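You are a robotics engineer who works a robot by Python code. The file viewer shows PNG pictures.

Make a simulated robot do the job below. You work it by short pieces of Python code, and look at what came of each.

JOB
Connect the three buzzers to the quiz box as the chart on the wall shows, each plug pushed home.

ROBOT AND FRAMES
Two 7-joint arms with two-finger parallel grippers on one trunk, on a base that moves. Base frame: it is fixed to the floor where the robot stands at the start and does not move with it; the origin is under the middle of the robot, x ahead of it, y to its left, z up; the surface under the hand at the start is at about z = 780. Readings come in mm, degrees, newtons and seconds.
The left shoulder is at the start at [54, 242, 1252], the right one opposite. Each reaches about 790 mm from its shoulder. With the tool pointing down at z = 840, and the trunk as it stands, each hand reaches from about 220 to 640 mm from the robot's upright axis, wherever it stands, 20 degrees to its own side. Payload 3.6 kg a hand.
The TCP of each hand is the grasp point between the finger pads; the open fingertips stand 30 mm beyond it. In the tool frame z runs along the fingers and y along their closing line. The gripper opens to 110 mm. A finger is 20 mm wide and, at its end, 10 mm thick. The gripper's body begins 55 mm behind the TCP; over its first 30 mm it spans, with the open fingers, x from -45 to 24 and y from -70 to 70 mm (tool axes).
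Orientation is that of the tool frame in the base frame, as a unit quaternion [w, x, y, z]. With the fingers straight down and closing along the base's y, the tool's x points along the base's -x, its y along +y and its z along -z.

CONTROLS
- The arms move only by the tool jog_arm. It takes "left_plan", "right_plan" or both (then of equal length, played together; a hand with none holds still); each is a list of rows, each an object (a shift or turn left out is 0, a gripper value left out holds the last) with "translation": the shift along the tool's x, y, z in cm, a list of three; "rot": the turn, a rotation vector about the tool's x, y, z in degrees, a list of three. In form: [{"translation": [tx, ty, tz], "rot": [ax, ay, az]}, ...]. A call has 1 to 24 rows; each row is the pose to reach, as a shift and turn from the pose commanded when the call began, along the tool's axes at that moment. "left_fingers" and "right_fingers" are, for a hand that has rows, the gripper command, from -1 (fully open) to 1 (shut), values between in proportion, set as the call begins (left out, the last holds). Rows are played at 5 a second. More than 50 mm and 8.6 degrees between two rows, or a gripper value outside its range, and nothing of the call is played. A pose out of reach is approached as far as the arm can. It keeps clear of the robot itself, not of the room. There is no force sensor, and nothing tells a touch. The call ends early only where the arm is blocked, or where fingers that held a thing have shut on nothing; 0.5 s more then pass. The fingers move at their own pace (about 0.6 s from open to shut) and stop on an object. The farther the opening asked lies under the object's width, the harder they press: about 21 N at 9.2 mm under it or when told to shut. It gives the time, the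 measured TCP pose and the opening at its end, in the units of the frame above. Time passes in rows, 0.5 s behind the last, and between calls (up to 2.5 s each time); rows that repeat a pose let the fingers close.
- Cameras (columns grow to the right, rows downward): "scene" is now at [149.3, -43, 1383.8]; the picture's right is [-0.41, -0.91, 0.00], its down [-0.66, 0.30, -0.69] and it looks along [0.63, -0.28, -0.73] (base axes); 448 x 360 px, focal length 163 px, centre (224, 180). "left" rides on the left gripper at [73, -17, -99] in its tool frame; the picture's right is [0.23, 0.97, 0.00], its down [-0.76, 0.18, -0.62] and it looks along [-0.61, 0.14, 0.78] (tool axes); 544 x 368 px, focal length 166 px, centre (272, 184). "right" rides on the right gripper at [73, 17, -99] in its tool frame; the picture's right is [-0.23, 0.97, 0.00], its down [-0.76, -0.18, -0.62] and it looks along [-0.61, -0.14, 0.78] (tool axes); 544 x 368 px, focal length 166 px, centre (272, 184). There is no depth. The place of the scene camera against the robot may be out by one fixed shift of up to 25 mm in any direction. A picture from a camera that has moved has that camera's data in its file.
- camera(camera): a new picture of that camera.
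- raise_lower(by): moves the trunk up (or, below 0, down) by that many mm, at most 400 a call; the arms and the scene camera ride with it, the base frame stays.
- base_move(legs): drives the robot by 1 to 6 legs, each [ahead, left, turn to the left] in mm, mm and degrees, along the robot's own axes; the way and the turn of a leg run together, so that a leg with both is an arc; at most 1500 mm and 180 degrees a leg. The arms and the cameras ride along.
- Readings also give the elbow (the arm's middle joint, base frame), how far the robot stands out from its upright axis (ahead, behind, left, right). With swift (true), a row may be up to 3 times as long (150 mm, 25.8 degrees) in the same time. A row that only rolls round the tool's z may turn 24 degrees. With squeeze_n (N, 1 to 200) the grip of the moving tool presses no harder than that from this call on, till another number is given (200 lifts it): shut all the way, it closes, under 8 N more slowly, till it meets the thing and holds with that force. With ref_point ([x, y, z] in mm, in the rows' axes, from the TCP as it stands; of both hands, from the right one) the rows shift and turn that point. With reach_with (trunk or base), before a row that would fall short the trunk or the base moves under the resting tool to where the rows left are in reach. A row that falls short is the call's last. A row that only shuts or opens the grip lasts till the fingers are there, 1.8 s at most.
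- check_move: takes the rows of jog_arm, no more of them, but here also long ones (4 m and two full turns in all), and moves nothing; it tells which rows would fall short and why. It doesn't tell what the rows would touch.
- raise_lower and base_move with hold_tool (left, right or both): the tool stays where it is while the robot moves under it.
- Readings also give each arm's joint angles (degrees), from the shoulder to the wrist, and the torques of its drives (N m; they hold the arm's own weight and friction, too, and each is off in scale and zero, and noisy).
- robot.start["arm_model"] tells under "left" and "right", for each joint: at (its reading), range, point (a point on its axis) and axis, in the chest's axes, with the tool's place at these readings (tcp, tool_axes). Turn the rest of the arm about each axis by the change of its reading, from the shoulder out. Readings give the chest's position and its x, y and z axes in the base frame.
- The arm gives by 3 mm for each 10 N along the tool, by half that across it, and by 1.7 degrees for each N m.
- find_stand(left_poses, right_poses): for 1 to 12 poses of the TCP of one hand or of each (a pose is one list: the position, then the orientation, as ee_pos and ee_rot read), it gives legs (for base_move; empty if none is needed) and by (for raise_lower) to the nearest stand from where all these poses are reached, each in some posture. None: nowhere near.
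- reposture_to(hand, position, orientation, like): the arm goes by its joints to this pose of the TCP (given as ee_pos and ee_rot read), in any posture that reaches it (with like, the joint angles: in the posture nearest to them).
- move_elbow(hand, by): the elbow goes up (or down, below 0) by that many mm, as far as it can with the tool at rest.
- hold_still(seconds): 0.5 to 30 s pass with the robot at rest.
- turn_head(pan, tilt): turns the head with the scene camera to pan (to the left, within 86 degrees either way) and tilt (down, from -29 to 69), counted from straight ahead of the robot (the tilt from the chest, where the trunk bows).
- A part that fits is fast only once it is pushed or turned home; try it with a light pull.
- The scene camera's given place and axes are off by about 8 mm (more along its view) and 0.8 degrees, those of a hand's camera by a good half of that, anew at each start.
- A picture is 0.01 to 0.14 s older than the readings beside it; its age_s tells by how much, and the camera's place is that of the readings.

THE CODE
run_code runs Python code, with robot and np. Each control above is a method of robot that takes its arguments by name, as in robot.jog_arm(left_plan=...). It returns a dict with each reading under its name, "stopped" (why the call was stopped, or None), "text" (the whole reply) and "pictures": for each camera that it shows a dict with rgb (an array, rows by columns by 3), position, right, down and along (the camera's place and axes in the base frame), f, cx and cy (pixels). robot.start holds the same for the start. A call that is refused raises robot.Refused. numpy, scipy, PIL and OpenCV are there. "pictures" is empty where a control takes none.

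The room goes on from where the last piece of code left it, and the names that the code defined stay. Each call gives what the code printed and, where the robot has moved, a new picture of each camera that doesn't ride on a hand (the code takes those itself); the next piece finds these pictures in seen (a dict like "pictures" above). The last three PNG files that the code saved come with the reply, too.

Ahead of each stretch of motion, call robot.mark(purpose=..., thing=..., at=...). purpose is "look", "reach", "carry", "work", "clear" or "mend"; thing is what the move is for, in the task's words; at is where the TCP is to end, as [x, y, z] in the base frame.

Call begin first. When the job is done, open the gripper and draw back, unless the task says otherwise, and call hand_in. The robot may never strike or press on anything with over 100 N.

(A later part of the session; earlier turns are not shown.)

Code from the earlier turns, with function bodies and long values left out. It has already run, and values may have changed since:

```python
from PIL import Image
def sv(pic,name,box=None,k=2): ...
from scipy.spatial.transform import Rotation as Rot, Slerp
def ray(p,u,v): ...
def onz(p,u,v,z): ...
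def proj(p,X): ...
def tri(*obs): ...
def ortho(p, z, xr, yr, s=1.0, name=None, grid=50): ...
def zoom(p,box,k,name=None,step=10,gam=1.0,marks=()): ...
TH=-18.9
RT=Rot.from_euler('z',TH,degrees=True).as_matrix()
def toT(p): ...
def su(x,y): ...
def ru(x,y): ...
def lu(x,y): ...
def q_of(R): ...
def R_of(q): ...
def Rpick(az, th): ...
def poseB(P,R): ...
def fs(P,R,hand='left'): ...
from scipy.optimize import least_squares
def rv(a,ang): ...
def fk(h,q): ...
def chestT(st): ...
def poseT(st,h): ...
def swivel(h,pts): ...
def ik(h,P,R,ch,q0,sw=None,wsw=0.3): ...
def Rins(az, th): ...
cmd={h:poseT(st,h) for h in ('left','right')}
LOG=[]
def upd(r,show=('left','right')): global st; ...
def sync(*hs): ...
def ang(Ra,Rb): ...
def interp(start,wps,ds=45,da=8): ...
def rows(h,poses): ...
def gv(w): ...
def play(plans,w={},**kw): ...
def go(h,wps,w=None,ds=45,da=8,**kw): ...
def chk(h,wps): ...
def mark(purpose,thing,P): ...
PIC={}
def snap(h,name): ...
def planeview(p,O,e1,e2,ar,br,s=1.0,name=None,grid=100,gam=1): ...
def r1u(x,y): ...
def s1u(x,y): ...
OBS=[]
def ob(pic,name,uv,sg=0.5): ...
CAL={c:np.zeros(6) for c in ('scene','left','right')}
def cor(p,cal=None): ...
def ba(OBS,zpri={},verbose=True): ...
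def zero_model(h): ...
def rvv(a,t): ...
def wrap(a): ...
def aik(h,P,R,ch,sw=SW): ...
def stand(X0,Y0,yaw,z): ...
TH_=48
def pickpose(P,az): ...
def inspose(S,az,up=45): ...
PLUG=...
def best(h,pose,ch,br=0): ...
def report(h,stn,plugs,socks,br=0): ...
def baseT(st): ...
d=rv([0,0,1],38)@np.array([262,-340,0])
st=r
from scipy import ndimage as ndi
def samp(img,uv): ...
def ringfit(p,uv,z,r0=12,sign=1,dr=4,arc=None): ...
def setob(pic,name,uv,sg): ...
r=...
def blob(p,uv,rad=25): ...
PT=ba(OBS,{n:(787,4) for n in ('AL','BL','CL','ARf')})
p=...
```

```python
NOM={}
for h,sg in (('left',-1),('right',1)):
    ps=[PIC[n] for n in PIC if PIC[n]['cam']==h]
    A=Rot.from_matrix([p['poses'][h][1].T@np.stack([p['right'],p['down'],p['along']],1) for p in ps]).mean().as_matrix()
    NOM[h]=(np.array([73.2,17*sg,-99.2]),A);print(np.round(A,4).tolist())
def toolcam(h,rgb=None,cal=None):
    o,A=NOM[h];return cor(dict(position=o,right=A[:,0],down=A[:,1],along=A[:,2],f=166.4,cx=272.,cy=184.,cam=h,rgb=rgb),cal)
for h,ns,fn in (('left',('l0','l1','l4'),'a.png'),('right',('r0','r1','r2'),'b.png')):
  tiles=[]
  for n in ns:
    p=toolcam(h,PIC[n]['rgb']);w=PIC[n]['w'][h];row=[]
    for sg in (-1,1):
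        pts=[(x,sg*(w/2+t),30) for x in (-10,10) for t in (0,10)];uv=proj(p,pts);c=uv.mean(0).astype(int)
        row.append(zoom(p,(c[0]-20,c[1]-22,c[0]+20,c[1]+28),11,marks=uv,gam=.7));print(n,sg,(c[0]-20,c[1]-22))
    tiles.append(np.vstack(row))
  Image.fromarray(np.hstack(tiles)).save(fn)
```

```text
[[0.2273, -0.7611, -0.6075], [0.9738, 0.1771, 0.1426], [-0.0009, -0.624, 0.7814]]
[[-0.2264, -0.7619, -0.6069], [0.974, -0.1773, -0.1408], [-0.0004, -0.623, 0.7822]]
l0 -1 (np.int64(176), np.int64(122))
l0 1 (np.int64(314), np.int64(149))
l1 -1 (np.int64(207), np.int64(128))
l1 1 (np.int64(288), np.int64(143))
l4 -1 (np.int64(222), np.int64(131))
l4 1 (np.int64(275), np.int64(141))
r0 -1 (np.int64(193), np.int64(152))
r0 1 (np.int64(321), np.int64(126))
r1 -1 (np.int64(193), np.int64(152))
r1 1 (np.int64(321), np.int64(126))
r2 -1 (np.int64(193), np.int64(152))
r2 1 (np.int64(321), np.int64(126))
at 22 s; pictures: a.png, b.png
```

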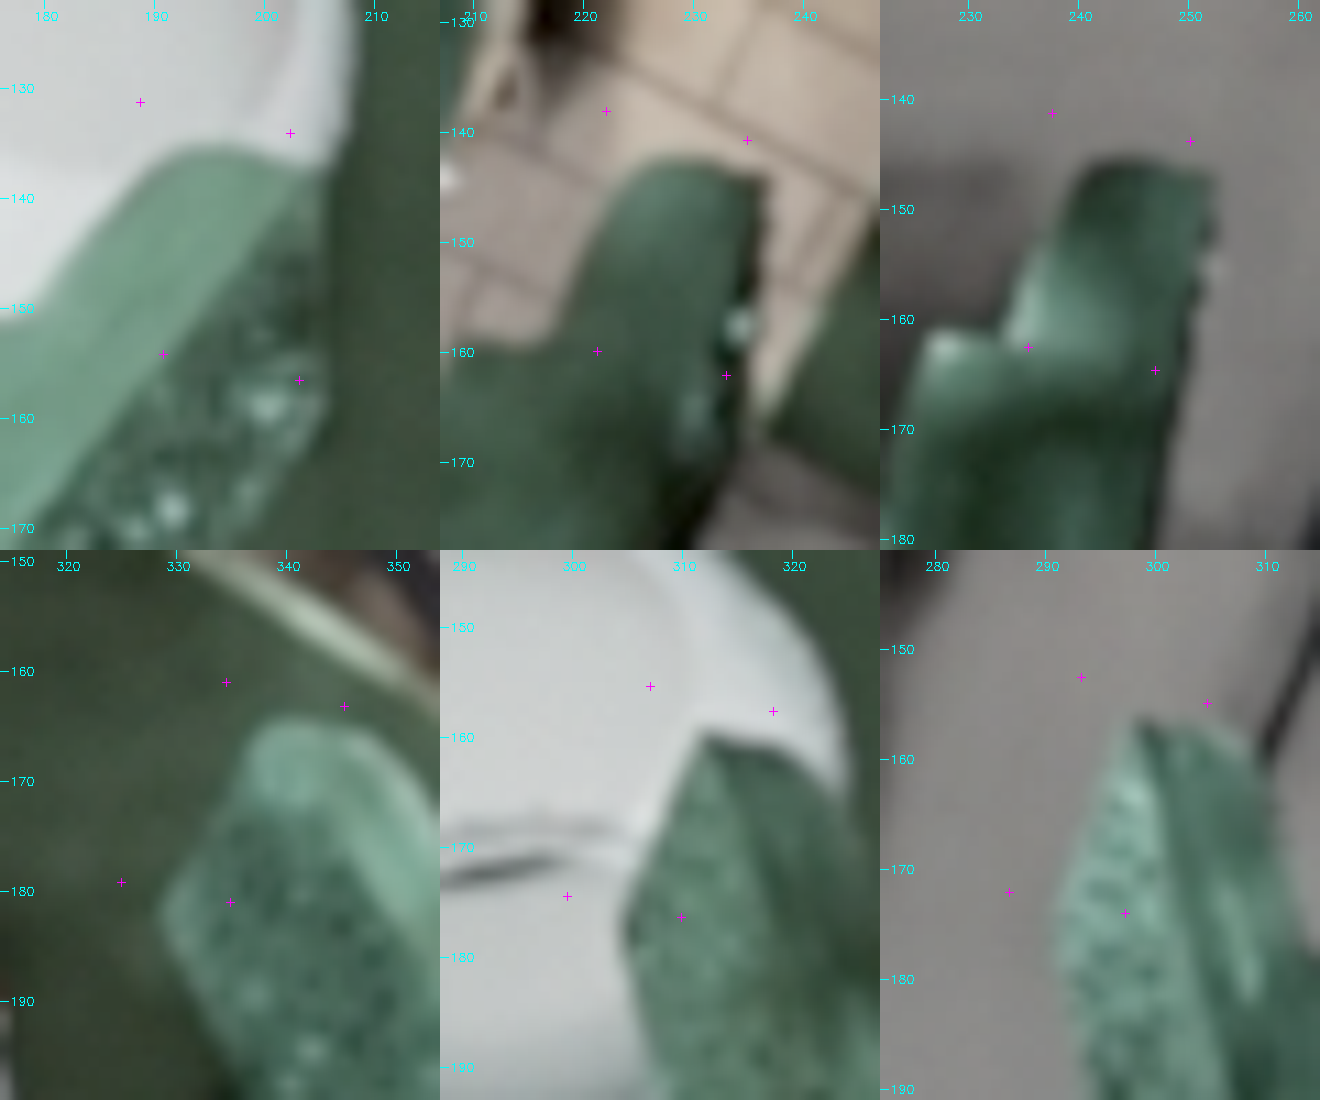

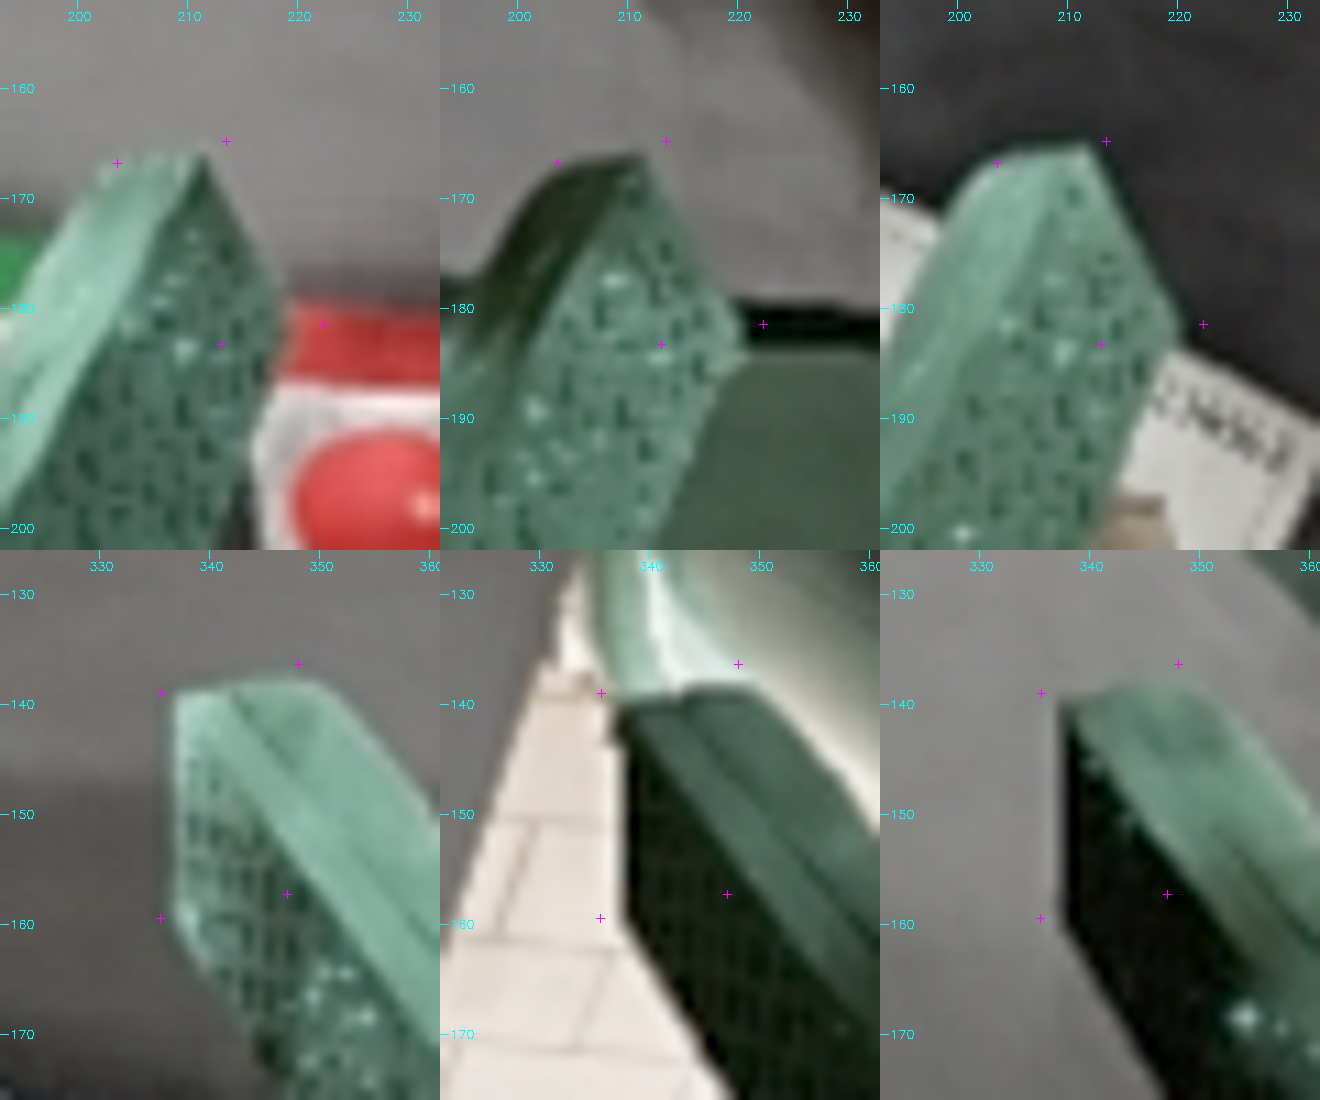

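```python
FO=[('left',110,-1,1,206.0,137.3),('left',110,-1,-1,205.7,160.2),('left',110,1,1,337.5,164.3),('left',110,1,-1,328.1,183.1),
('left',60.1,-1,1,236.8,144.0),('left',60.1,1,1,311.8,159.6),('left',60.1,1,-1,304.2,178.9),('left',35.9,-1,1,252.5,146.8),('left',35.9,1,1,297.5,156.5),('left',35.9,1,-1,290.6,176.5),
('right',110,-1,1,211.6,165.8),('right',110,-1,-1,220.1,182.0),('right',110,1,1,336.9,139.5),('right',110,1,-1,337.4,160.4)]
setob('l2','red',(200+294/8,60+238/8),.25);setob('l2','grn',(200+464/8,60+641/8),.25)
setob('s2','red',(261.2,198.8),.5);setob('s2','grn',(293.8,209.5),.5);setob('s1','grn',s1u(1078,247),.5)
setob('s2','p2',(565/3,601/3),.5);setob('s2','p3',(613/3,621/3),.5)
for n,a,b,c in [('AR',(752,807),(872,341),(1188,226)),('BR',(887,620),(737,181),(1075,173)),('CR',(1007,560),(718,105),(1040,138))]:
    setob('l2',n,(200+a[0]/8,60+a[1]/8),.7);setob('s2',n,(235+b[0]/10,175+b[1]/10),.7);setob('s1',n,s1u(*c),.7)
EP={n:'L1' for n in ('l2','l3','l4')}   # pictures whose commanded poses share one fixed offset
from scipy.sparse import lil_matrix
def rvec(v): return Rot.from_rotvec(np.radians(v)).as_matrix()
def rlog(R): return np.degrees(Rot.from_matrix(R).as_rotvec())
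def camfrom(h,P,R,cal=None,rgb=None):
    t=toolcam(h,rgb,cal);t['position']=P+R@t['position']
    for k in ('right','down','along'): t[k]=R@t[k]
    return t
def meas(p):
    h=p['cam'];P,R=p['poses'][h];o,A=NOM[h]
    R2=Rot.from_matrix(np.stack([p['right'],p['down'],p['along']],1)@A.T).as_matrix();P2=p['position']-R2@o
    return P,R,P2,R2
for n in EP:
    P,R,P2,R2=meas(PIC[n]);Pc,Rc=PIC[n]['cmd']['left'];print(n,P-Pc,P2-Pc,np.round(rlog(R@Rc.T),2).tolist(),np.round(rlog(R2@Rc.T),2).tolist())
CAM={};POSE={};OFF={}
def ba2(verbose=True,only=None,extra=None):
    global PT
    names=sorted({o[1] for o in OBS});cams=('scene','left','right');pics=sorted({o[0] for o in OBS}|set(EP));eps=sorted(set(EP.values()))
    X0=[PT[n] if n in PT else tri(*[(cor(PIC[o[0]]),*o[2]) for o in OBS if o[1]==n])[0] for n in names]
    ME={k:meas(PIC[k]) for k in pics if PIC[k]['cam']!='scene'}
    i1=18+3*len(names);i2=i1+6*len(pics)
    x0=np.r_[np.concatenate([CAL[c] for c in cams]),np.ravel(X0),np.zeros(6*len(pics)+6*len(eps))]
    sg=np.array([15]*3+[.6]*3+([3,3,4]+[.35]*3)*2)
    byp={k:[j for j,o in enumerate(OBS) if o[0]==k] for k in pics};ni=np.array([names.index(o[1]) for o in OBS]);UV=np.array([o[2] for o in OBS]);SG=np.array([o[3] for o in OBS])[:,None]
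    def f(x,store=False):
        cal={c:x[6*i:6*i+6] for i,c in enumerate(cams)};X=x[18:i1].reshape(-1,3);D=x[i1:i2].reshape(-1,6);E=dict(zip(eps,x[i2:].reshape(-1,6)))
        e=np.zeros((len(OBS),2));pr=[];tcs={h:toolcam(h,None,cal) for h in ('left','right')};RD=Rot.from_rotvec(np.radians(D[:,3:])).as_matrix()
        for k,d,Rd in zip(pics,D,RD):
            p=PIC[k];h=p['cam']
            if h=='scene':
                c=cor(p,cal);c['position']=c['position']+d[:3]
                for a in ('right','down','along'): c[a]=Rd@c[a]
                pr+=[d[:3]/1.2,d[3:]/.08]
            else:
                P1,R1,P2,R2=ME[k];P=P2+d[:3];R=Rd@R2;c=dict(tcs[h]);c['position']=P+R@c['position'];c['rgb']=p['rgb']
                for a in ('right','down','along'): c[a]=R@c[a]
                sm=lambda M:np.degrees([M[2,1]-M[1,2],M[0,2]-M[2,0],M[1,0]-M[0,1]])/2
                pr+=[d[:3]/SIG[0],d[3:]/SIG[1],(P-P1)/SIG[2],sm(R@R1.T)/SIG[3]]
                if k in EP:
                    Pc,Rc=p['cmd'][h];o=E[EP[k]]
                    pr+=[(P-Pc-o[:3]-np.cross(np.radians(o[3:]),Pc-CEN))/SIG[4],(sm(R@Rc.T)-o[3:])/SIG[5]]
                if store: POSE[k]=(P,R)
            if store: CAM[k]=c
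            j=byp[k]
            if j: e[j]=(proj(c,X[ni[j]])-UV[j])/SG[j]
        fe=[(proj(tcs[h],(10*sx,sy*w/2,30))-(u,v))/.6 for h,w,sy,sx,u,v in FO]
        if store: OFF.update(E);CAL.update(cal)
        return np.r_[e.ravel(),np.ravel(fe),x[:18]/sg,np.concatenate(pr),extra(dict(zip(names,X))) if extra else []]
    x=x0
    for it in range(3):
        r=f(x);J=np.stack([(f(x+np.eye(len(x))[i]*1e-3)-r)/1e-3 for i in range(len(x))],1);H=J.T@J+1e-6*np.eye(len(x));dx=np.linalg.solve(H,-J.T@r);x=x+dx
        if abs(dx).max()<.3: break
    r=f(x,True);sd=np.sqrt(np.diag(np.linalg.inv(H)));PT.update(zip(names,x[18:i1].reshape(-1,3)))
    print('chi2',round(r@r),'dof',len(r)-len(x))
    if verbose:
        for i,c in enumerate(cams): print(c,np.round(CAL[c],2).tolist(),np.round(sd[6*i:6*i+6],2).tolist())
        print({k:np.round(v,2).tolist() for k,v in OFF.items()})
        for i,n in enumerate(names):
            if only is None or n in only: print(n,PT[n],sd[18+3*i:21+3*i],[(o[0],*np.round(r[2*j:2*j+2]*o[3],1).tolist()) for j,o in enumerate(OBS) if o[1]==n])
    return r
CEN=np.array([760,-200,900.]);SIG=[1.0,.06,1.0,.1,.6,.15]
def ex(X): return [(X[n][2]-X['p2'][2])/.1 for n in ('p1','p3','p4')]+[(X[n][2]-X['yel'][2])/.5 for n in ('red','grn')]+[(X[n][2]-X['AL'][2])/.5 for n in ('BL','CL','AR','BR','CR','ARf')]+list((X['p1']+X['p3']-2*X['p2'])/.1)+list((X['p2']+X['p4']-2*X['p3'])/.1)
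r=ba2(extra=ex);print('finger res',r[2*len(OBS):2*len(OBS)+2*len(FO)]*.6)
a=robot.camera(camera='left')['pictures']['left']['rgb'].astype(float);print('diff',np.abs(a-PIC['l4']['rgb']).mean(),np.abs(a-PIC['l4']['rgb']).max())
planeview(CAM['l4'],(0,0,PT['AL'][2]),(1,0,0),(0,1,0),(790,970),(-20,150),6,'a.png',grid=10);
```

```text
l2 [-0.1  0.4  0. ] [-1.4  2.6  0.1] [0.0, -0.0, 0.11] [-0.03, 0.05, 0.0]
l3 [-2.  -1.6 -1.9] [-2.6 -0.  -1.2] [0.01, 0.05, 0.01] [0.11, -0.03, -0.04]
l4 [-2.7 -1.8  0.9] [-1.4  0.3  1.5] [-0.23, 0.19, 0.16] [-0.22, 0.17, 0.19]
chi2 107 dof 159
scene [-12.68, 18.31, -1.4, 0.43, -0.06, 0.07] [3.68, 4.36, 3.06, 0.34, 0.28, 0.18]
left [-0.06, -2.94, 7.95, 0.34, -0.38, 0.21] [0.38, 0.31, 0.5, 0.11, 0.13, 0.07]
right [-1.08, -2.79, -0.5, 0.05, -0.07, -0.09] [0.46, 0.46, 0.6, 0.12, 0.11, 0.12]
{'L1': [-1.74, -0.55, -0.12, -0.1, 0.09, 0.09]}
AL [818.1  27.6 789.1] [0.9 1.  1.6] [('s1', -0.2, -1.0), ('l0', 0.8, 0.8), ('r1', 0.2, 0.3), ('l4', -0.2, 0.3)]
AR [ 814.1 -637.4  789.1] [2.1 2.3 1.6] [('l2', -0.1, 0.2), ('s2', -0.1, -0.1), ('s1', -0.1, -0.1)]
ARf [ 811.2 -657.5  789.1] [3.9 3.1 1.6] [('s1', -0.1, 0.0), ('r0', -0.1, -0.0)]
BL [881.1  74.5 789. ] [1.2 1.3 1.6] [('s1', 0.1, -0.3), ('l0', -0.1, -0.0), ('r1', -0.3, -0.5), ('l4', -0.0, -0.1)]
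BR [ 884.6 -588.2  789. ] [2.  2.1 1.6] [('l2', -0.2, 0.5), ('s2', -0.3, -0.5), ('s1', -0.2, -0.4)]
CL [928.6  79.9 789.1] [1.5 1.4 1.6] [('s1', -0.2, -0.0), ('l0', 0.1, -0.1), ('r1', 0.0, -0.4), ('l4', 0.0, -0.0)]
CR [ 928.4 -584.2  789. ] [2.  2.1 1.6] [('l2', -0.3, 0.0), ('s2', 0.1, -0.7), ('s1', 0.1, -0.2)]
grn [ 757.  -515.8  823.5] [1.  1.1 1.3] [('l2', 0.0, 0.0), ('s2', -0.4, -0.0), ('s1', 0.3, 0.3)]
p1 [684.  -58.8 852.9] [0.4 0.5 0.9] [('s1', -0.0, 0.1), ('l3', 0.1, 0.1), ('l4', 0.0, -0.1), ('r0', 0.1, -0.0), ('r1', 0.0, 0.1)]
p2 [ 671.8 -128.   852.9] [0.4 0.4 0.9] [('s1', 0.0, 0.3), ('l3', -0.0, -0.0), ('l4', -0.0, 0.1), ('r0', 0.1, 0.0), ('r1', -0.1, 0.0), ('s2', -0.1, -0.2)]
p3 [ 659.7 -197.3  852.9] [0.5 0.4 0.9] [('s1', 0.1, 0.2), ('l3', -0.1, -0.1), ('r0', 0.0, -0.0), ('r1', 0.0, -0.1), ('s2', 0.2, 0.2)]
p4 [ 647.5 -266.5  852.9] [0.5 0.5 0.9] [('s1', 0.2, 0.2), ('l3', 0.1, 0.1), ('l2', -0.0, -0.2), ('r0', -0.0, -0.1)]
red [ 772.3 -392.4  823.4] [0.8 0.8 1.2] [('s1', 0.2, 0.3), ('r0', -0.2, 0.1), ('l2', -0.0, -0.1), ('s2', -0.0, 0.1)]
yel [625.9  80.9 823.4] [0.7 0.8 1.2] [('s1', 0.0, 0.3), ('r1', -0.2, 0.2), ('l0', -0.2, -0.4), ('l4', 0.1, -0.0)]
finger res [-0.7  0.2  0.1 -0.3  1.1  0.6  0.4 -0.1  1.4  0.3 -0.9 -0.4 -1.4 -0.7  1.   0.6 -0.6 -0.1 -0.6 -0.7 -0.1 -0.4  0.6  0.5  0.1 -0.1 -0.6 -0. ]
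diff 5.108855498721228 18.0
at 22 s; pictures: a.png
```

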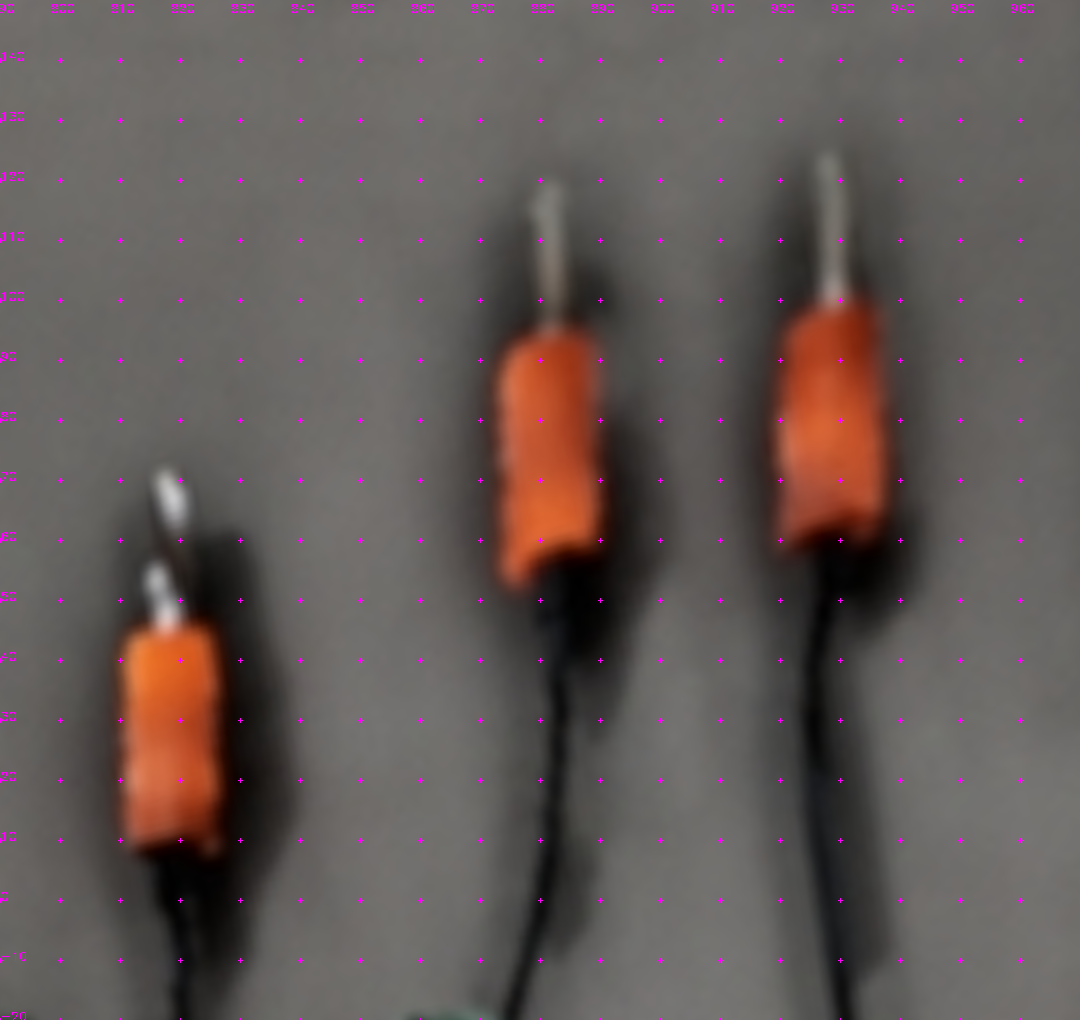

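```python
FO0=list(FO)
for dw in (1.0,2.0,3.0):
    FO=[(h,w+dw,*r) for h,w,*r in FO0];r=ba2(False,extra=ex);print(dw,np.round(CAL['left'],2).tolist(),np.round(CAL['right'],2).tolist(),PT['AL'],PT['p4'])
FO=[(h,w+2,*r) for h,w,*r in FO0];ba2(False,extra=ex)
CORNER=np.array([-10,0,30.])
def tocmd(P,R,ep):
    o=OFF[ep];P=np.array(P,float);return P-o[:3]-np.cross(np.radians(o[3:]),P-CEN),rvec(-o[3:])@R
def cornerpose(C,az,th=None): R=Rpick(az,th or TH_);return np.array(C,float)-R@CORNER,R
A=PT['AL']
go('left',[tocmd(*cornerpose((A[0],A[1]-8,803),90),'L1')],ds=35)
p=snap('left','l5');EP['l5']='L1';zoom(p,(215,110,385,230),7,'a.png');sv(p,'b.png')
```

```text
chi2 93 dof 159
1.0 [-0.12, -2.86, 6.57, 0.28, -0.34, 0.18] [-1.06, -2.82, -1.65, -0.03, -0.07, -0.09] [818.1  27.6 790.2] [ 647.5 -266.6  854.2]
chi2 87 dof 159
2.0 [-0.19, -2.79, 5.19, 0.22, -0.3, 0.14] [-1.04, -2.86, -2.79, -0.1, -0.08, -0.1] [818.1  27.5 791.3] [ 647.5 -266.6  855.5]
chi2 86 dof 159
3.0 [-0.26, -2.73, 3.81, 0.17, -0.25, 0.11] [-1.02, -2.89, -3.93, -0.18, -0.08, -0.11] [818.1  27.5 792.4] [ 647.5 -266.7  856.7]
chi2 87 dof 159
t 23.0 stopped: None chest [ 288.1 -373.8 1254.4] bow 5.4
  left [816.8   4.1 834.1] err [-3.4 -0.3  3.1] [-0.21, -0.13, 0.2] w 35.9 q [  43.7   78.8  -88.8   89.7   83.5 -101.1    9.9] elb [ 690.1    2.2 1182. ]
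at 23 s; pictures: scene, a.png, b.png
```

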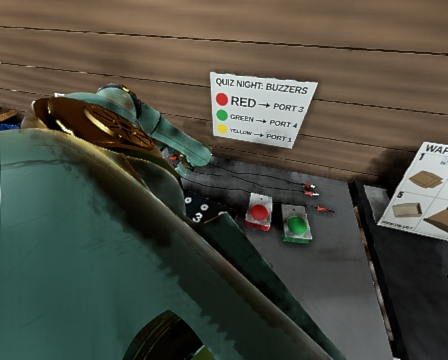

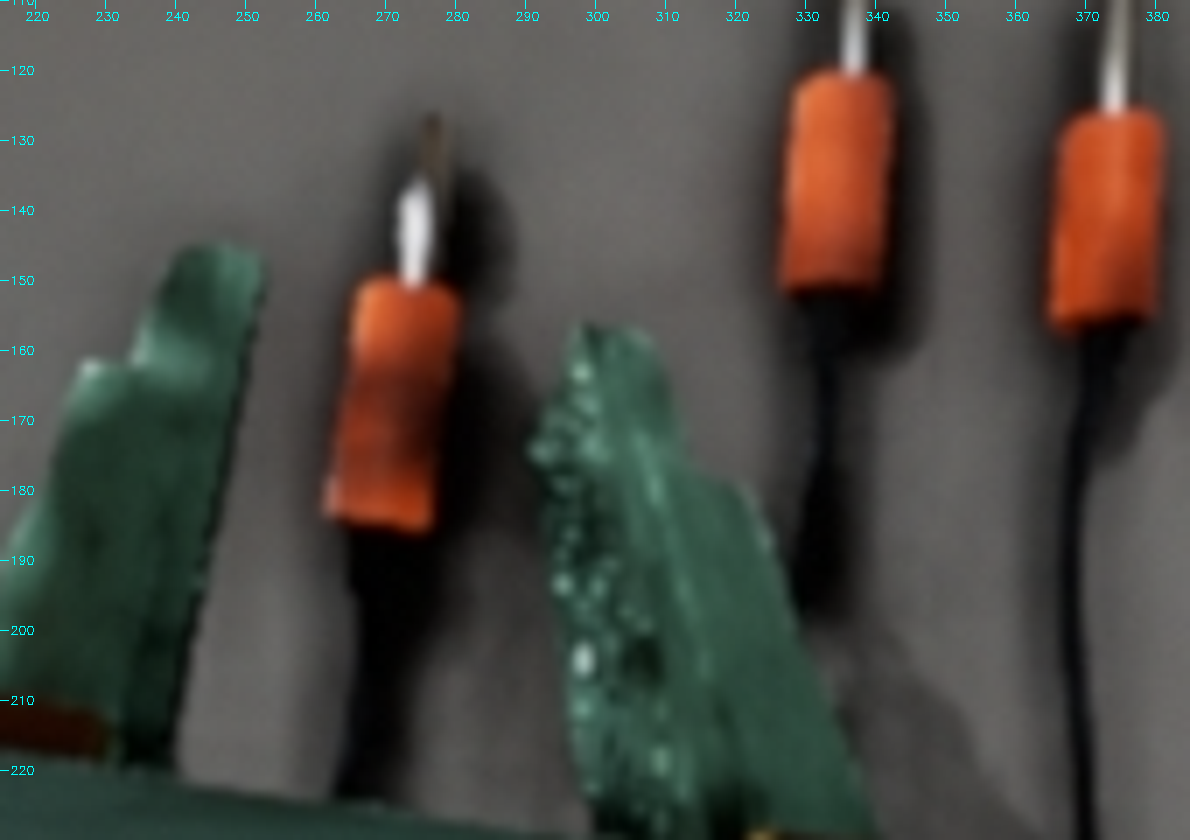

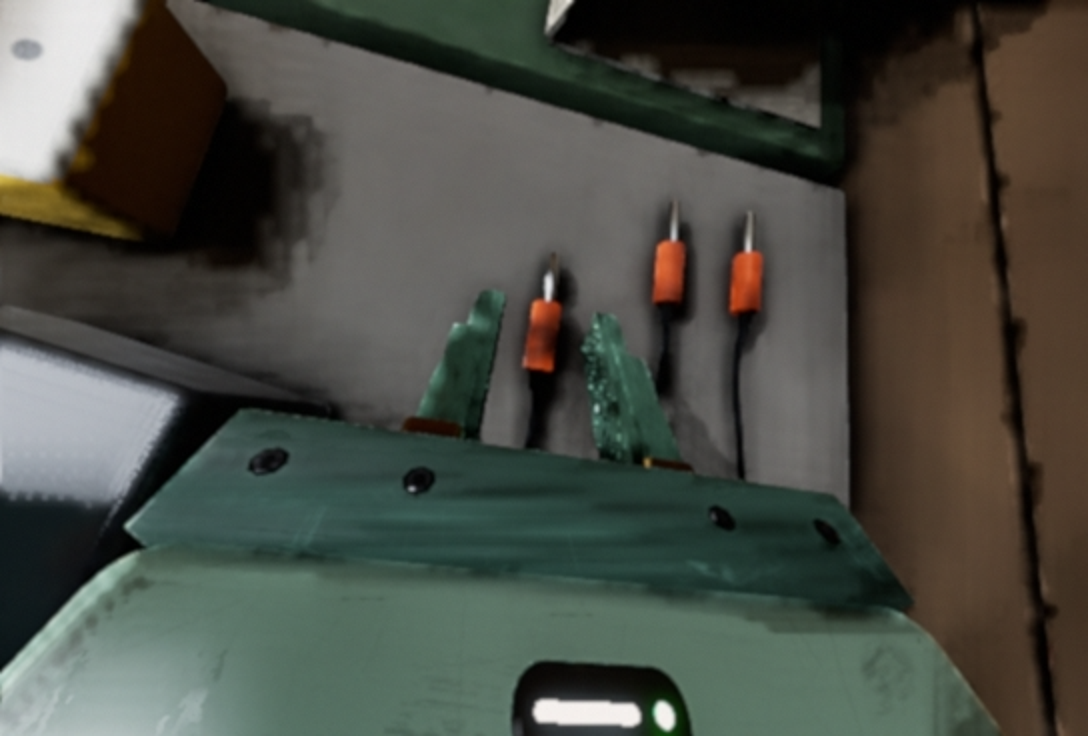

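```python
def dirv(az,el): a,e=np.radians([az,el]);return np.array([np.cos(a)*np.cos(e),np.sin(a)*np.cos(e),np.sin(e)])
def cylsil(p,c,d,r,L,ns=14,ne=9):
    o=p['position']-c;s=o@d;n=o-s*d;D=np.linalg.norm(n);n/=D;b=np.cross(d,n);al=np.arccos(r/D)
    P=[];T=[];K=[]
    for k,sg in enumerate((-1,1)):
        for t in np.linspace(-L/2+3,L/2-3,ns): P.append(c+t*d+r*(np.cos(al)*n+sg*np.sin(al)*b));T.append(d);K.append(k)
    for k,sg in enumerate((-1,1)):
        far=sg*s>L/2
        for a in np.linspace(-.9,.9,ne):
            nn=-n if far else n
            P.append(c+sg*L/2*d+r*(np.cos(a)*nn+np.sin(a)*b));T.append(-np.sin(a)*nn+np.cos(a)*b);K.append(2+k)
    P=np.array(P);uv=proj(p,P);t=proj(p,P+.1*np.array(T))-uv;N=np.stack([t[:,1],-t[:,0]],1);N/=np.linalg.norm(N,axis=1)[:,None]
    N*=np.sign(((uv-proj(p,c))*N).sum(1))[:,None]
    return uv,N,np.array(K)
def cylfit(p,fun,x0,sig,use=None,rng=3.5):
    a=p['rgb'].astype(float);g=np.clip(a[...,0]-.5*(a[...,1]+a[...,2]),0,None);x=np.array(x0,float)
    for it in range(5):
        uv,N,K=cylsil(p,*fun(x));tt=np.linspace(-rng,rng,57);pr=samp(g,uv[:,None]+N[:,None]*tt[None,:,None]);gr=-np.gradient(pr,axis=1)
        mx=gr.max(1,keepdims=True);w=np.clip(gr-.5*mx,0,None);E=uv+N*((w*tt).sum(1)/(w.sum(1)+1e-9))[:,None]
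        ok=mx[:,0]>.25*np.median(mx)
        if use is not None: ok&=use(K)
        s=least_squares(lambda y:np.r_[((cylsil(p,*fun(y))[0]-E)*N).sum(1)[ok],.3*(y-x0)/np.array(sig)],x,loss='soft_l1',f_scale=.3);x=s.x
    return x,E[ok],np.median(abs(s.fun[:ok.sum()]))
def tablefit(pic,n,az,z=None,put=True):
    p=CAM[pic] if pic in CAM else cor(PIC[pic]);z=PT[n][2] if z is None else z
    b=blob(p,proj(p,PT[n]));c=onz(p,*b.mean(0),z)
    x,E,e=cylfit(p,lambda x:(np.array([x[0],x[1],z]),dirv(x[2],0),x[3],x[4]),[c[0],c[1],az,8,36],[50,50,50,5,10])
    print(pic,n,np.round(x,2).tolist(),round(e,2))
    if put: setob(pic,n,proj(p,[x[0],x[1],z]),.25)
    return x
u,r,e=ringfit(cor(PIC['l5']),(13.5,24.5),826,3.5,-1,3);print(u,r,e);setob('l5','yel',u,.3)
u,r,e=ringfit(cor(PIC['l4']),(105.7,7.2),826,3.5,-1,3);print(u,r,e);setob('l4','yel',u,.25)
for pic in ('l4','l5'):
    for n in ('AL','BL','CL'): tablefit(pic,n,90)
SIG[4]=1.2
ba2(extra=ex,only=('AL','BL','CL','yel','p4'))
for pic in ('l4','l5'):
    for n in ('AL','BL','CL'): tablefit(pic,n,90,put=False)
for n in EP:
    P,R,P2,R2=meas(PIC[n]);Pc,Rc=PIC[n]['cmd']['left'];print(n,P-Pc,P2-Pc,POSE[n][0]-Pc,np.round(rlog(POSE[n][1]@Rc.T),2).tolist())
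P,R=POSE['l5'];print('corner',P+R@CORNER)
for r in LOG[-6:]:
    c,C=chestT(r);P,R,_=fk('left',r['left_joint angles']);print(c+C@P,poseT(r,'left')[0],r['left_joint torques'])
```

```text
[13.6 24.9] 4.061532419512141 0.053673812802788934
[105.7   7.3] 4.174751004385832 0.0456864074019272
l4 AL [818.44, 26.94, 90.46, 7.61, 28.41] 0.1
l4 BL [881.44, 74.97, 91.86, 7.19, 28.29] 0.1
l4 CL [928.52, 79.43, 92.6, 7.08, 29.28] 0.17
l5 AL [818.22, 28.13, 90.72, 7.13, 32.37] 0.18
l5 BL [881.43, 77.4, 91.68, 7.24, 29.03] 0.12
l5 CL [928.49, 82.3, 89.52, 7.12, 29.77] 0.14
chi2 90 dof 179
scene [-11.93, 16.6, -2.71, 0.44, -0.13, 0.01] [3.67, 4.34, 3.03, 0.34, 0.28, 0.18]
left [-0.33, -2.61, 5.19, 0.29, -0.24, 0.14] [0.35, 0.3, 0.51, 0.11, 0.11, 0.07]
right [-1.07, -2.95, -2.81, -0.14, -0.06, -0.15] [0.46, 0.46, 0.6, 0.12, 0.1, 0.12]
{'L1': [-2.17, -0.35, 0.6, -0.07, 0.04, 0.11]}
AL [818.6  27.1 791.4] [0.6 0.7 1.3] [('s1', -0.0, -1.1), ('l0', 0.4, 0.8), ('r1', -0.0, -0.1), ('l4', 0.0, 0.3), ('l5', -0.1, -0.2)]
BL [881.7  75.9 791.4] [0.9 1.  1.3] [('s1', -0.1, -0.3), ('l0', 0.3, 0.3), ('r1', -0.4, -0.2), ('l4', -0.0, -0.1), ('l5', -0.0, 0.1)]
CL [928.9  80.8 791.3] [1.2 1.1 1.3] [('s1', -0.3, -0.0), ('l0', 0.3, -0.1), ('r1', 0.1, -0.4), ('l4', -0.1, -0.3), ('l5', 0.1, 0.2)]
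p4 [ 647.7 -266.3  855.8] [0.5 0.5 0.8] [('s1', 0.2, 0.1), ('l3', 0.1, 0.1), ('l2', -0.0, -0.1), ('r0', 0.0, -0.0)]
yel [625.6  80.8 826.1] [0.6 0.7 1. ] [('s1', 0.0, 0.4), ('r1', -0.0, 0.2), ('l0', -0.4, -0.5), ('l5', -0.0, 0.0), ('l4', 0.1, -0.1)]
l4 AL [818.51, 27.55, 90.48, 7.63, 28.5] 0.1
l4 BL [881.7, 75.78, 91.86, 7.21, 28.4] 0.1
l4 CL [929.09, 80.47, 92.58, 7.12, 29.42] 0.17
l5 AL [818.74, 26.94, 90.7, 7.1, 32.22] 0.18
l5 BL [881.69, 76.0, 91.62, 7.21, 28.91] 0.12
l5 CL [928.75, 81.03, 89.44, 7.1, 29.69] 0.14
l2 [-0.1  0.4  0. ] [-1.4  2.6  0.1] [-1.   1.5  0.4] [-0.02, 0.05, 0.02]
l3 [-2.  -1.6 -1.9] [-2.6 -0.  -1.2] [-2.  -1.1 -1.2] [0.05, -0.01, -0.0]
l4 [-2.7 -1.8  0.9] [-1.4  0.3  1.5] [-2.  -0.4  1.1] [-0.2, 0.16, 0.19]
l5 [-3.4 -0.3  3.1] [-4.2  0.5  2.4] [-3.6 -0.5  1.8] [-0.21, -0.08, 0.17]
corner [816.6  19.5 805.2]
[ 377.9  446.7 1150.8] [ 377.3  446.8 1150.7] [12.56, 1.17, 4.25, 1.2, 0.13, 0.09, -0.15]
[ 839.4 -436.5 1151.8] [ 840.9 -436.9 1149.5] [12.93, 1.35, 4.12, 1.26, 0.15, 0.06, -0.18]
[ 839.4 -435.9 1151.8] [ 840.8 -436.5 1149.5] [12.75, 1.22, 4.11, 1.29, 0.13, 0.09, -0.17]
[ 822.1 -231.6 1000.5] [ 823.  -231.6  998.1] [8.43, 4.65, 3.71, 1.21, 0.05, -0.13, -0.16]
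[815.4 -70.4 892.2] [815.3 -71.8 890.9] [6.83, 8.32, 2.92, 1.55, -0.16, -0.28, -0.16]
[815.1   3.6 833.5] [816.8   4.1 834.1] [6.08, 10.03, 2.0, 0.8, -0.15, -0.35, -0.15]
at 23 s; pictures: none, as the robot has not moved
```

```python
def cableX(p,Y,Xg,z):
    g=p['rgb'].astype(float).mean(2);xs=np.linspace(Xg-18,Xg+18,145)
    pr=np.mean([samp(g,proj(p,np.stack([xs,np.full_like(xs,Y+d),np.full_like(xs,z)],1))) for d in (-3,-1.5,0,1.5,3)],0)
    return xs[np.argmin(ndi.gaussian_filter1d(pr,3)-ndi.gaussian_filter1d(pr,16))]
for Xg in (815,875,935):
    out=[]
    for Y,pn in [(20,'l4'),(0,'l4'),(-15,'l4'),(-30,'l4'),(-45,'l4'),(-60,'l3'),(-90,'l3'),(-120,'l3'),(-150,'l3'),(-180,'l3')]:
        a=cableX(CAM['r1'],Y,Xg,784);b=cableX(CAM[pn],Y,Xg,784)
        X,_=tri((CAM['r1'],*proj(CAM['r1'],(a,Y,784))),(CAM[pn],*proj(CAM[pn],(b,Y,784))));out.append(X[2])
    print(Xg,np.array(out))
```

```text
815 [790.  785.7 784.  782.4 783.5 781.7 780.7 780.1 782.1 781.6]
875 [785.8 780.5 783.2 804.4 785.2 782.  781.9 781.8 779.5 777.8]
935 [781.  782.7 781.1 781.2 783.  781.2 781.  780.9 780.2 780.2]
at 23 s; pictures: none, as the robot has not moved
```

```python
ims=[planeview(CAM[n],(0,0,788),(1,0,0),(0,1,0),(795,955),(-20,150),4,grid=20,gam=.8) for n in ('r1','l0','l4','l5')]
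Image.fromarray(np.vstack([np.hstack(ims[:2]),np.hstack(ims[2:])])).save('a.png')
for pic in ('r1','l0','l4','l5'):
    for n in ('AL','BL','CL'): tablefit(pic,n,90,z=788,put=False)
```

```text
r1 AL [821.67, 29.46, 88.23, 5.36, 30.65] 0.08
r1 BL [883.27, 78.33, 92.8, 7.56, 28.9] 0.1
r1 CL [931.6, 83.85, 87.42, 7.15, 29.0] 0.06
l0 AL [819.22, 24.34, 83.24, 7.03, 27.98] 0.13
l0 BL [884.34, 73.44, 89.71, 7.53, 28.3] 0.06
l0 CL [932.22, 78.03, 107.65, 7.69, 21.84] 0.08
l4 AL [818.81, 29.21, 90.48, 7.75, 28.94] 0.1
l4 BL [882.99, 78.21, 91.86, 7.33, 28.84] 0.1
l4 CL [931.07, 82.9, 92.57, 7.22, 29.87] 0.17
l5 AL [819.16, 27.89, 90.71, 7.26, 32.92] 0.18
l5 BL [883.47, 78.02, 91.63, 7.36, 29.54] 0.12
l5 CL [931.48, 83.1, 89.45, 7.25, 30.32] 0.14
at 23 s; pictures: a.png
```

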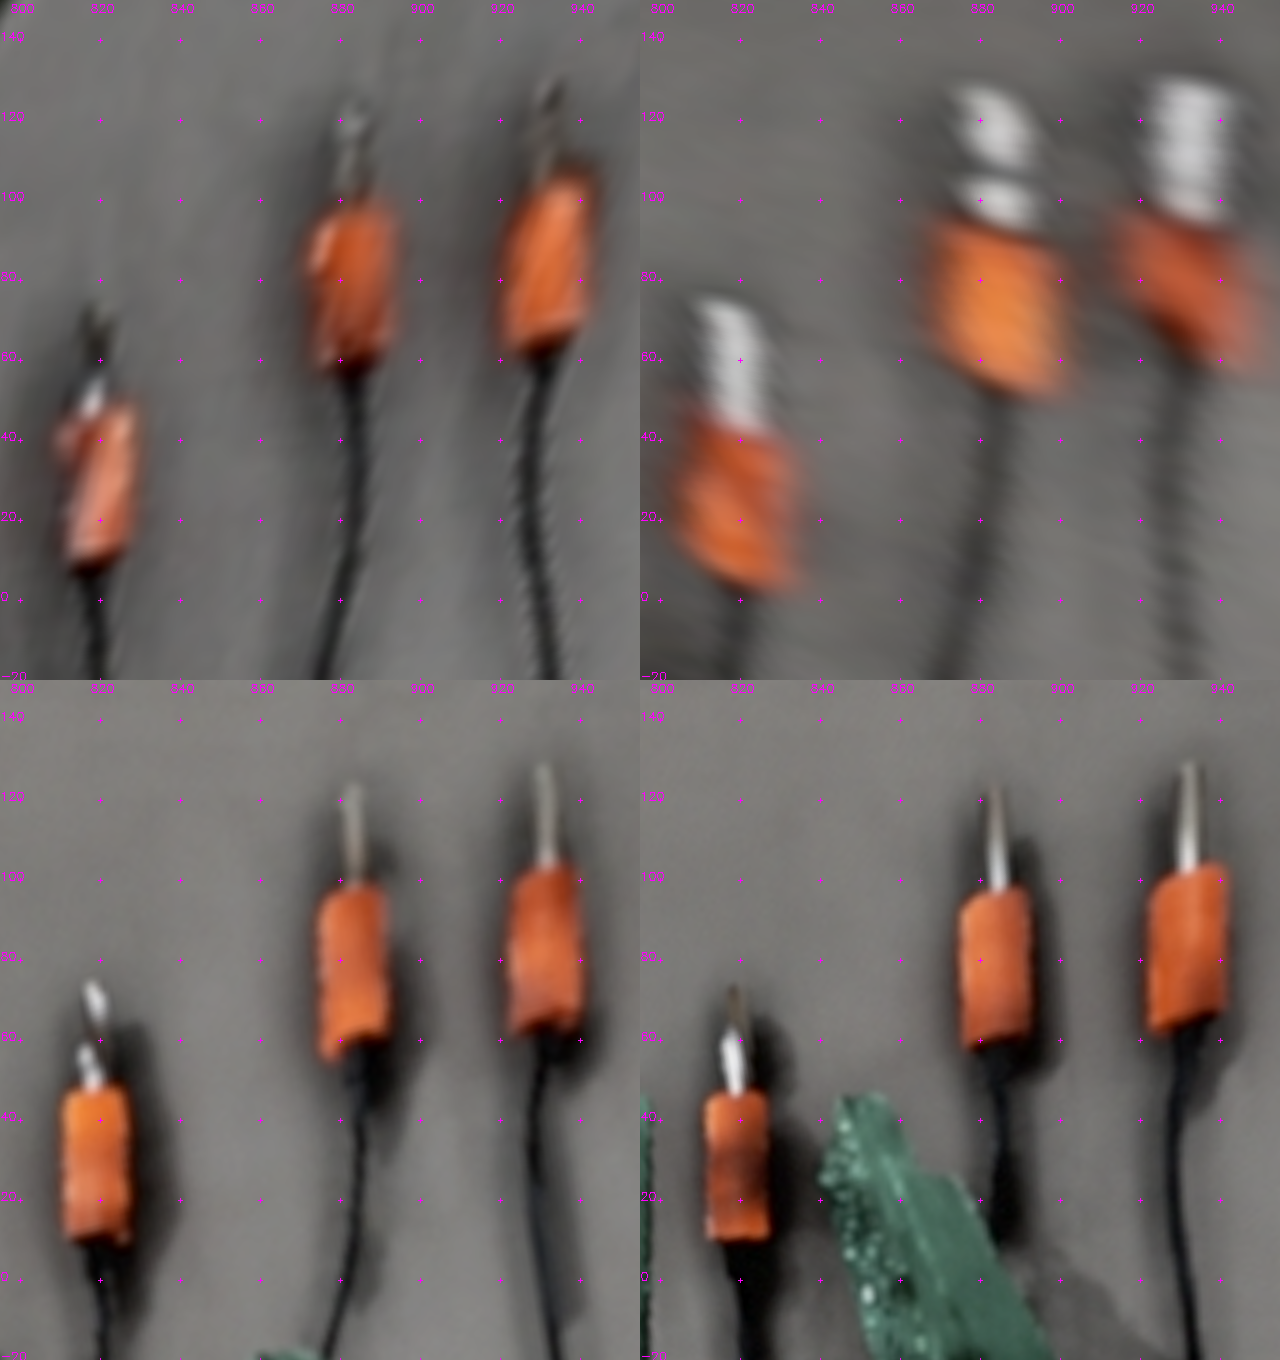

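```python
def cylsil(p,c,d,r,L,ns=14,ne=9):
    o=p['position']-c;s=o@d;n=o-s*d;D=np.linalg.norm(n);n/=D;b=np.cross(d,n);al=np.arccos(r/D)
    P=[];T=[];K=[]
    for k,sg in enumerate((-1,1)):
        for t in np.linspace(-L/2+3,L/2-3,ns): P.append(c+t*d+r*(np.cos(al)*n+sg*np.sin(al)*b));T.append(d);K.append(k)
    for k,sg in enumerate((-1,1)):
        for a in np.linspace(-.9,.9,ne):
            P.append(c+sg*L/2*d+r*(np.cos(a)*n+np.sin(a)*b));T.append(-np.sin(a)*n+np.cos(a)*b);K.append(2+k)
    P=np.array(P);uv=proj(p,P);t=proj(p,P+.1*np.array(T))-uv;N=np.stack([t[:,1],-t[:,0]],1);N/=np.linalg.norm(N,axis=1)[:,None]
    N*=np.sign(((uv-proj(p,c))*N).sum(1))[:,None]
    return uv,N,np.array(K)
def rel(h,d,rot=(0,0,0),about=None):
    P,R=cmd[h];Rn=rvec(np.array(rot,float))@R;a=np.zeros(3) if about is None else np.array(about,float)
    return (P+R@a+np.array(d,float)-Rn@a,Rn)
def grip(h,w,**kw): return play({h:[cmd[h]]},{h:w},**kw)
go('left',[rel('left',(2.4,6.5,-24),(0,0,.3),CORNER)],ds=13)
snap('left','l6');EP['l6']='L1'
grip('left',0)
snap('left','l7');EP['l7']='L1'
Image.fromarray(np.hstack([zoom(PIC[n],(235,105,315,225),8,gam=.8) for n in ('l6','l7')])).save('a.png')
for r in LOG[-3:]: print(r['left_joint torques'])
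print(st['text'])
```

```text
t 23.9 stopped: None chest [ 288.3 -373.8 1254.3] bow 5.4
  left [819.7  10.3 808.2] err [-3.  -0.7  1.2] [-0.08, -0.03, -0.09] w 35.9 q [ 41.8  75.2 -89.2  83.3  81.2 -96.4   7.1] elb [ 692.2  -11.3 1165.6]
t 24.5 stopped: None chest [ 288.5 -373.7 1254.3] bow 5.4
  left [819.2  10.  808.4] err [-3.5 -0.9  1.4] [-0.23, 0.02, -0.04] w 12.0 q [ 41.7  75.3 -89.2  83.5  81.2 -96.6   7.3] elb [ 693.2  -10.4 1166. ]
[6.08, 10.03, 2.0, 0.8, -0.15, -0.35, -0.15]
[5.61, 10.26, 1.63, 0.53, -0.22, -0.31, -0.18]
[6.11, 10.17, 1.83, 0.57, -0.08, -0.36, -0.21]
time: 24.5
left_ee_pos: [778.3, -255.9, 808.4]
left_ee_rot: [-0.236, 0.743, 0.533, 0.33]
left_width: 12.0
left_joint angles: [41.7, 75.3, -89.2, 83.5, 81.2, -96.6, 7.3]
left_joint torques: [6.11, 10.17, 1.83, 0.57, -0.08, -0.36, -0.21]
left_elbow: [652.5, -234.4, 1166.0]
right_ee_pos: [144.1, -1001.2, 1148.6]
right_ee_rot: [0.001, -0.274, 0.962, -0.002]
right_width: 110.1
right_joint angles: [103.1, 51.3, -85.2, 92.3, 139.2, -125.0, -4.3]
right_joint torques: [15.54, -1.1, 10.52, -0.66, -0.08, -0.03, 0.09]
right_elbow: [-121.9, -895.1, 1284.6]
left joints allow a turn about the tool's z of: [180.0, -160.0]
trunk travel left (down, up): [-367.0, 396.0]
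robot x, y, heading: [130.5, -419.2, -57.8]
stands out: [570.0, 280.0, 665.0, 535.0]
chest position: [151.9, -447.0, 1254.3]
chest axes: [[0.5257, -0.8454, -0.0942], [0.8492, 0.5281, -0.0001], [0.0499, -0.0799, 0.9956]]
head pan, tilt: [54.9, 50.1]
at 25 s; pictures: scene, a.png
```

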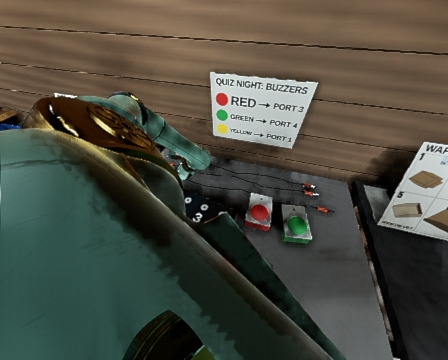

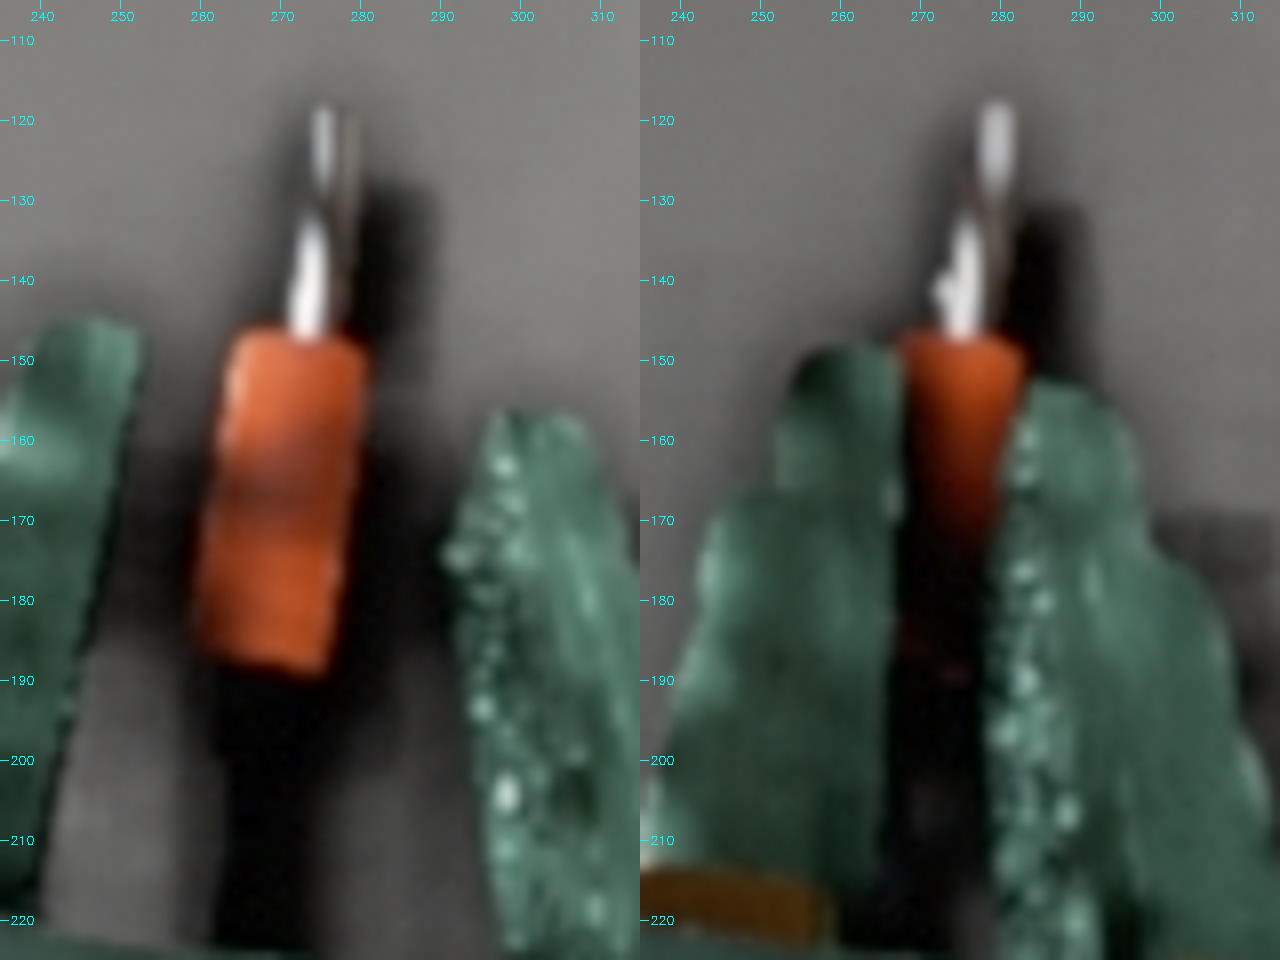

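```python
for pic in ('l4','l5','l6','r1'):
    for n in ('AL','BL','CL'):
        if (pic,n)!=('r1','AL'): tablefit(pic,n,90,z=788)
for n in ('BL','CL'): tablefit('l7',n,90,z=788)
_ex=ex
def ex(X): return _ex(X)+[(X['AL'][2]-787.7)/.7]
ba2(extra=ex,only=('AL','BL','CL','yel','p4'))
def tooltip(pic,uv,z):
    P,R=POSE[pic];return R.T@(onz(CAM[pic],*uv,z)-P)
zA=PT['AL'][2]
TIP=tooltip('l7',(279.8,117.6),zA);FACE=tooltip('l7',(275.6,147.2),zA+7.5);print('tip',TIP,'face top',FACE,'corner',POSE['l7'][0]+POSE['l7'][1]@CORNER)
DIRP=POSE['l7'][1].T@np.array([0,1,0]);print(np.round(DIRP,4).tolist())
def tippose(S,az,up,th=None): R=Rins(az,th or TH_);return np.array(S,float)+[0,0,up]-R@TIP,R
for n in ('p4','p3','p1'):
    print(n,{az:[best('left',tippose(PT[n],az,u),chestT(st)) for u in (-27,20,50)] for az in (-120,-110,-100,-90,-80,-60)})
P,R=cmd['left']
wps=[(P+[0,-8,40],R),((800,-130,945),Rpick(86,10)),tocmd(*tippose(PT['p4']+[70,15,0],-100,40),'L1'),tocmd(*tippose(PT['p4'],-100,12),'L1')]
chk('left',wps);
```

```text
l4 AL [818.86, 26.11, 90.52, 7.74, 35.15] 0.12
l4 BL [883.13, 74.31, 92.12, 7.37, 36.55] 0.12
l4 CL [931.06, 79.12, 90.76, 7.28, 37.41] 0.19
l5 AL [819.18, 26.8, 90.79, 7.27, 35.08] 0.18
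l5 BL [883.53, 75.26, 91.45, 7.34, 35.1] 0.1
l5 CL [931.52, 80.46, 90.33, 7.29, 35.5] 0.15
l6 AL [818.85, 29.07, 90.79, 7.25, 34.51] 0.16
l6 BL [883.16, 76.59, 90.87, 7.22, 37.35] 0.17
l6 CL [931.6, 83.51, 91.22, 6.86, 34.85] 0.13
r1 BL [883.42, 74.86, 92.81, 7.57, 35.81] 0.1
r1 CL [931.62, 80.28, 88.7, 7.25, 35.95] 0.13
l7 BL [883.21, 76.65, 91.37, 7.28, 36.87] 0.17
l7 CL [931.42, 83.33, 90.78, 6.91, 34.77] 0.13
chi2 125 dof 214
scene [-12.44, 14.91, -2.04, 0.27, -0.11, -0.0] [3.64, 4.32, 3.01, 0.34, 0.28, 0.18]
left [-0.65, -2.31, 5.31, 0.42, -0.12, 0.15] [0.29, 0.28, 0.47, 0.1, 0.09, 0.06]
right [-1.11, -2.92, -2.77, -0.14, -0.03, -0.2] [0.43, 0.45, 0.59, 0.11, 0.09, 0.1]
{'L1': [-2.26, -0.0, 0.78, -0.05, 0.04, 0.07]}
AL [818.9  27.1 788. ] [0.4 0.4 0.6] [('s1', 0.0, -0.8), ('l0', 0.8, 0.5), ('r1', 0.3, -0.7), ('l4', -0.0, -0.1), ('l5', -0.1, 0.0), ('l6', 0.1, 0.1)]
BL [883.4  75.1 787.9] [0.6 0.6 0.7] [('s1', 0.1, -0.2), ('l0', 0.2, 0.2), ('l4', -0.1, 0.2), ('l5', -0.1, 0.5), ('l6', 0.1, -0.4), ('r1', -0.1, -0.1), ('l7', 0.0, -0.2)]
CL [931.5  81.1 788.1] [0.8 0.7 0.7] [('s1', -0.3, -0.1), ('l0', 0.5, 0.2), ('l4', 0.1, -0.5), ('l5', 0.1, -0.2), ('l6', -0.1, 0.3), ('r1', -0.0, 0.1), ('l7', -0.0, 0.3)]
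p4 [ 648.  -266.1  855.4] [0.5 0.4 0.7] [('s1', 0.3, 0.1), ('l3', 0.1, 0.1), ('l2', -0.1, -0.1), ('r0', 0.0, -0.0)]
yel [625.   81.5 825.6] [0.6 0.6 0.7] [('s1', -0.1, 0.4), ('r1', 0.0, 0.2), ('l0', -0.6, -0.5), ('l5', 0.1, -0.2), ('l4', 0.0, 0.1)]
tip [28.6 -0.  61.6] face top [12.9 -0.6 32.9] corner [819.9  26.5 780.4]
[0.6687, 0.0033, 0.7435]
p4 {-120: [29, 23, 19], -110: [25, 19, 15], -100: [22, 15, 11], -90: [18, 11, 7], -80: [15, 7, 3], -60: [8, 0, -99]}
p3 {-120: [35, 28, 24], -110: [32, 26, 23], -100: [29, 23, 19], -90: [25, 19, 16], -80: [22, 15, 12], -60: [15, 7, 3]}
p1 {-120: [23, 16, 10], -110: [25, 18, 13], -100: [28, 20, 17], -90: [31, 24, 21], -80: [35, 29, 24], -60: [28, 28, 27]}
left every row is in reach
at 25 s; pictures: scene
```

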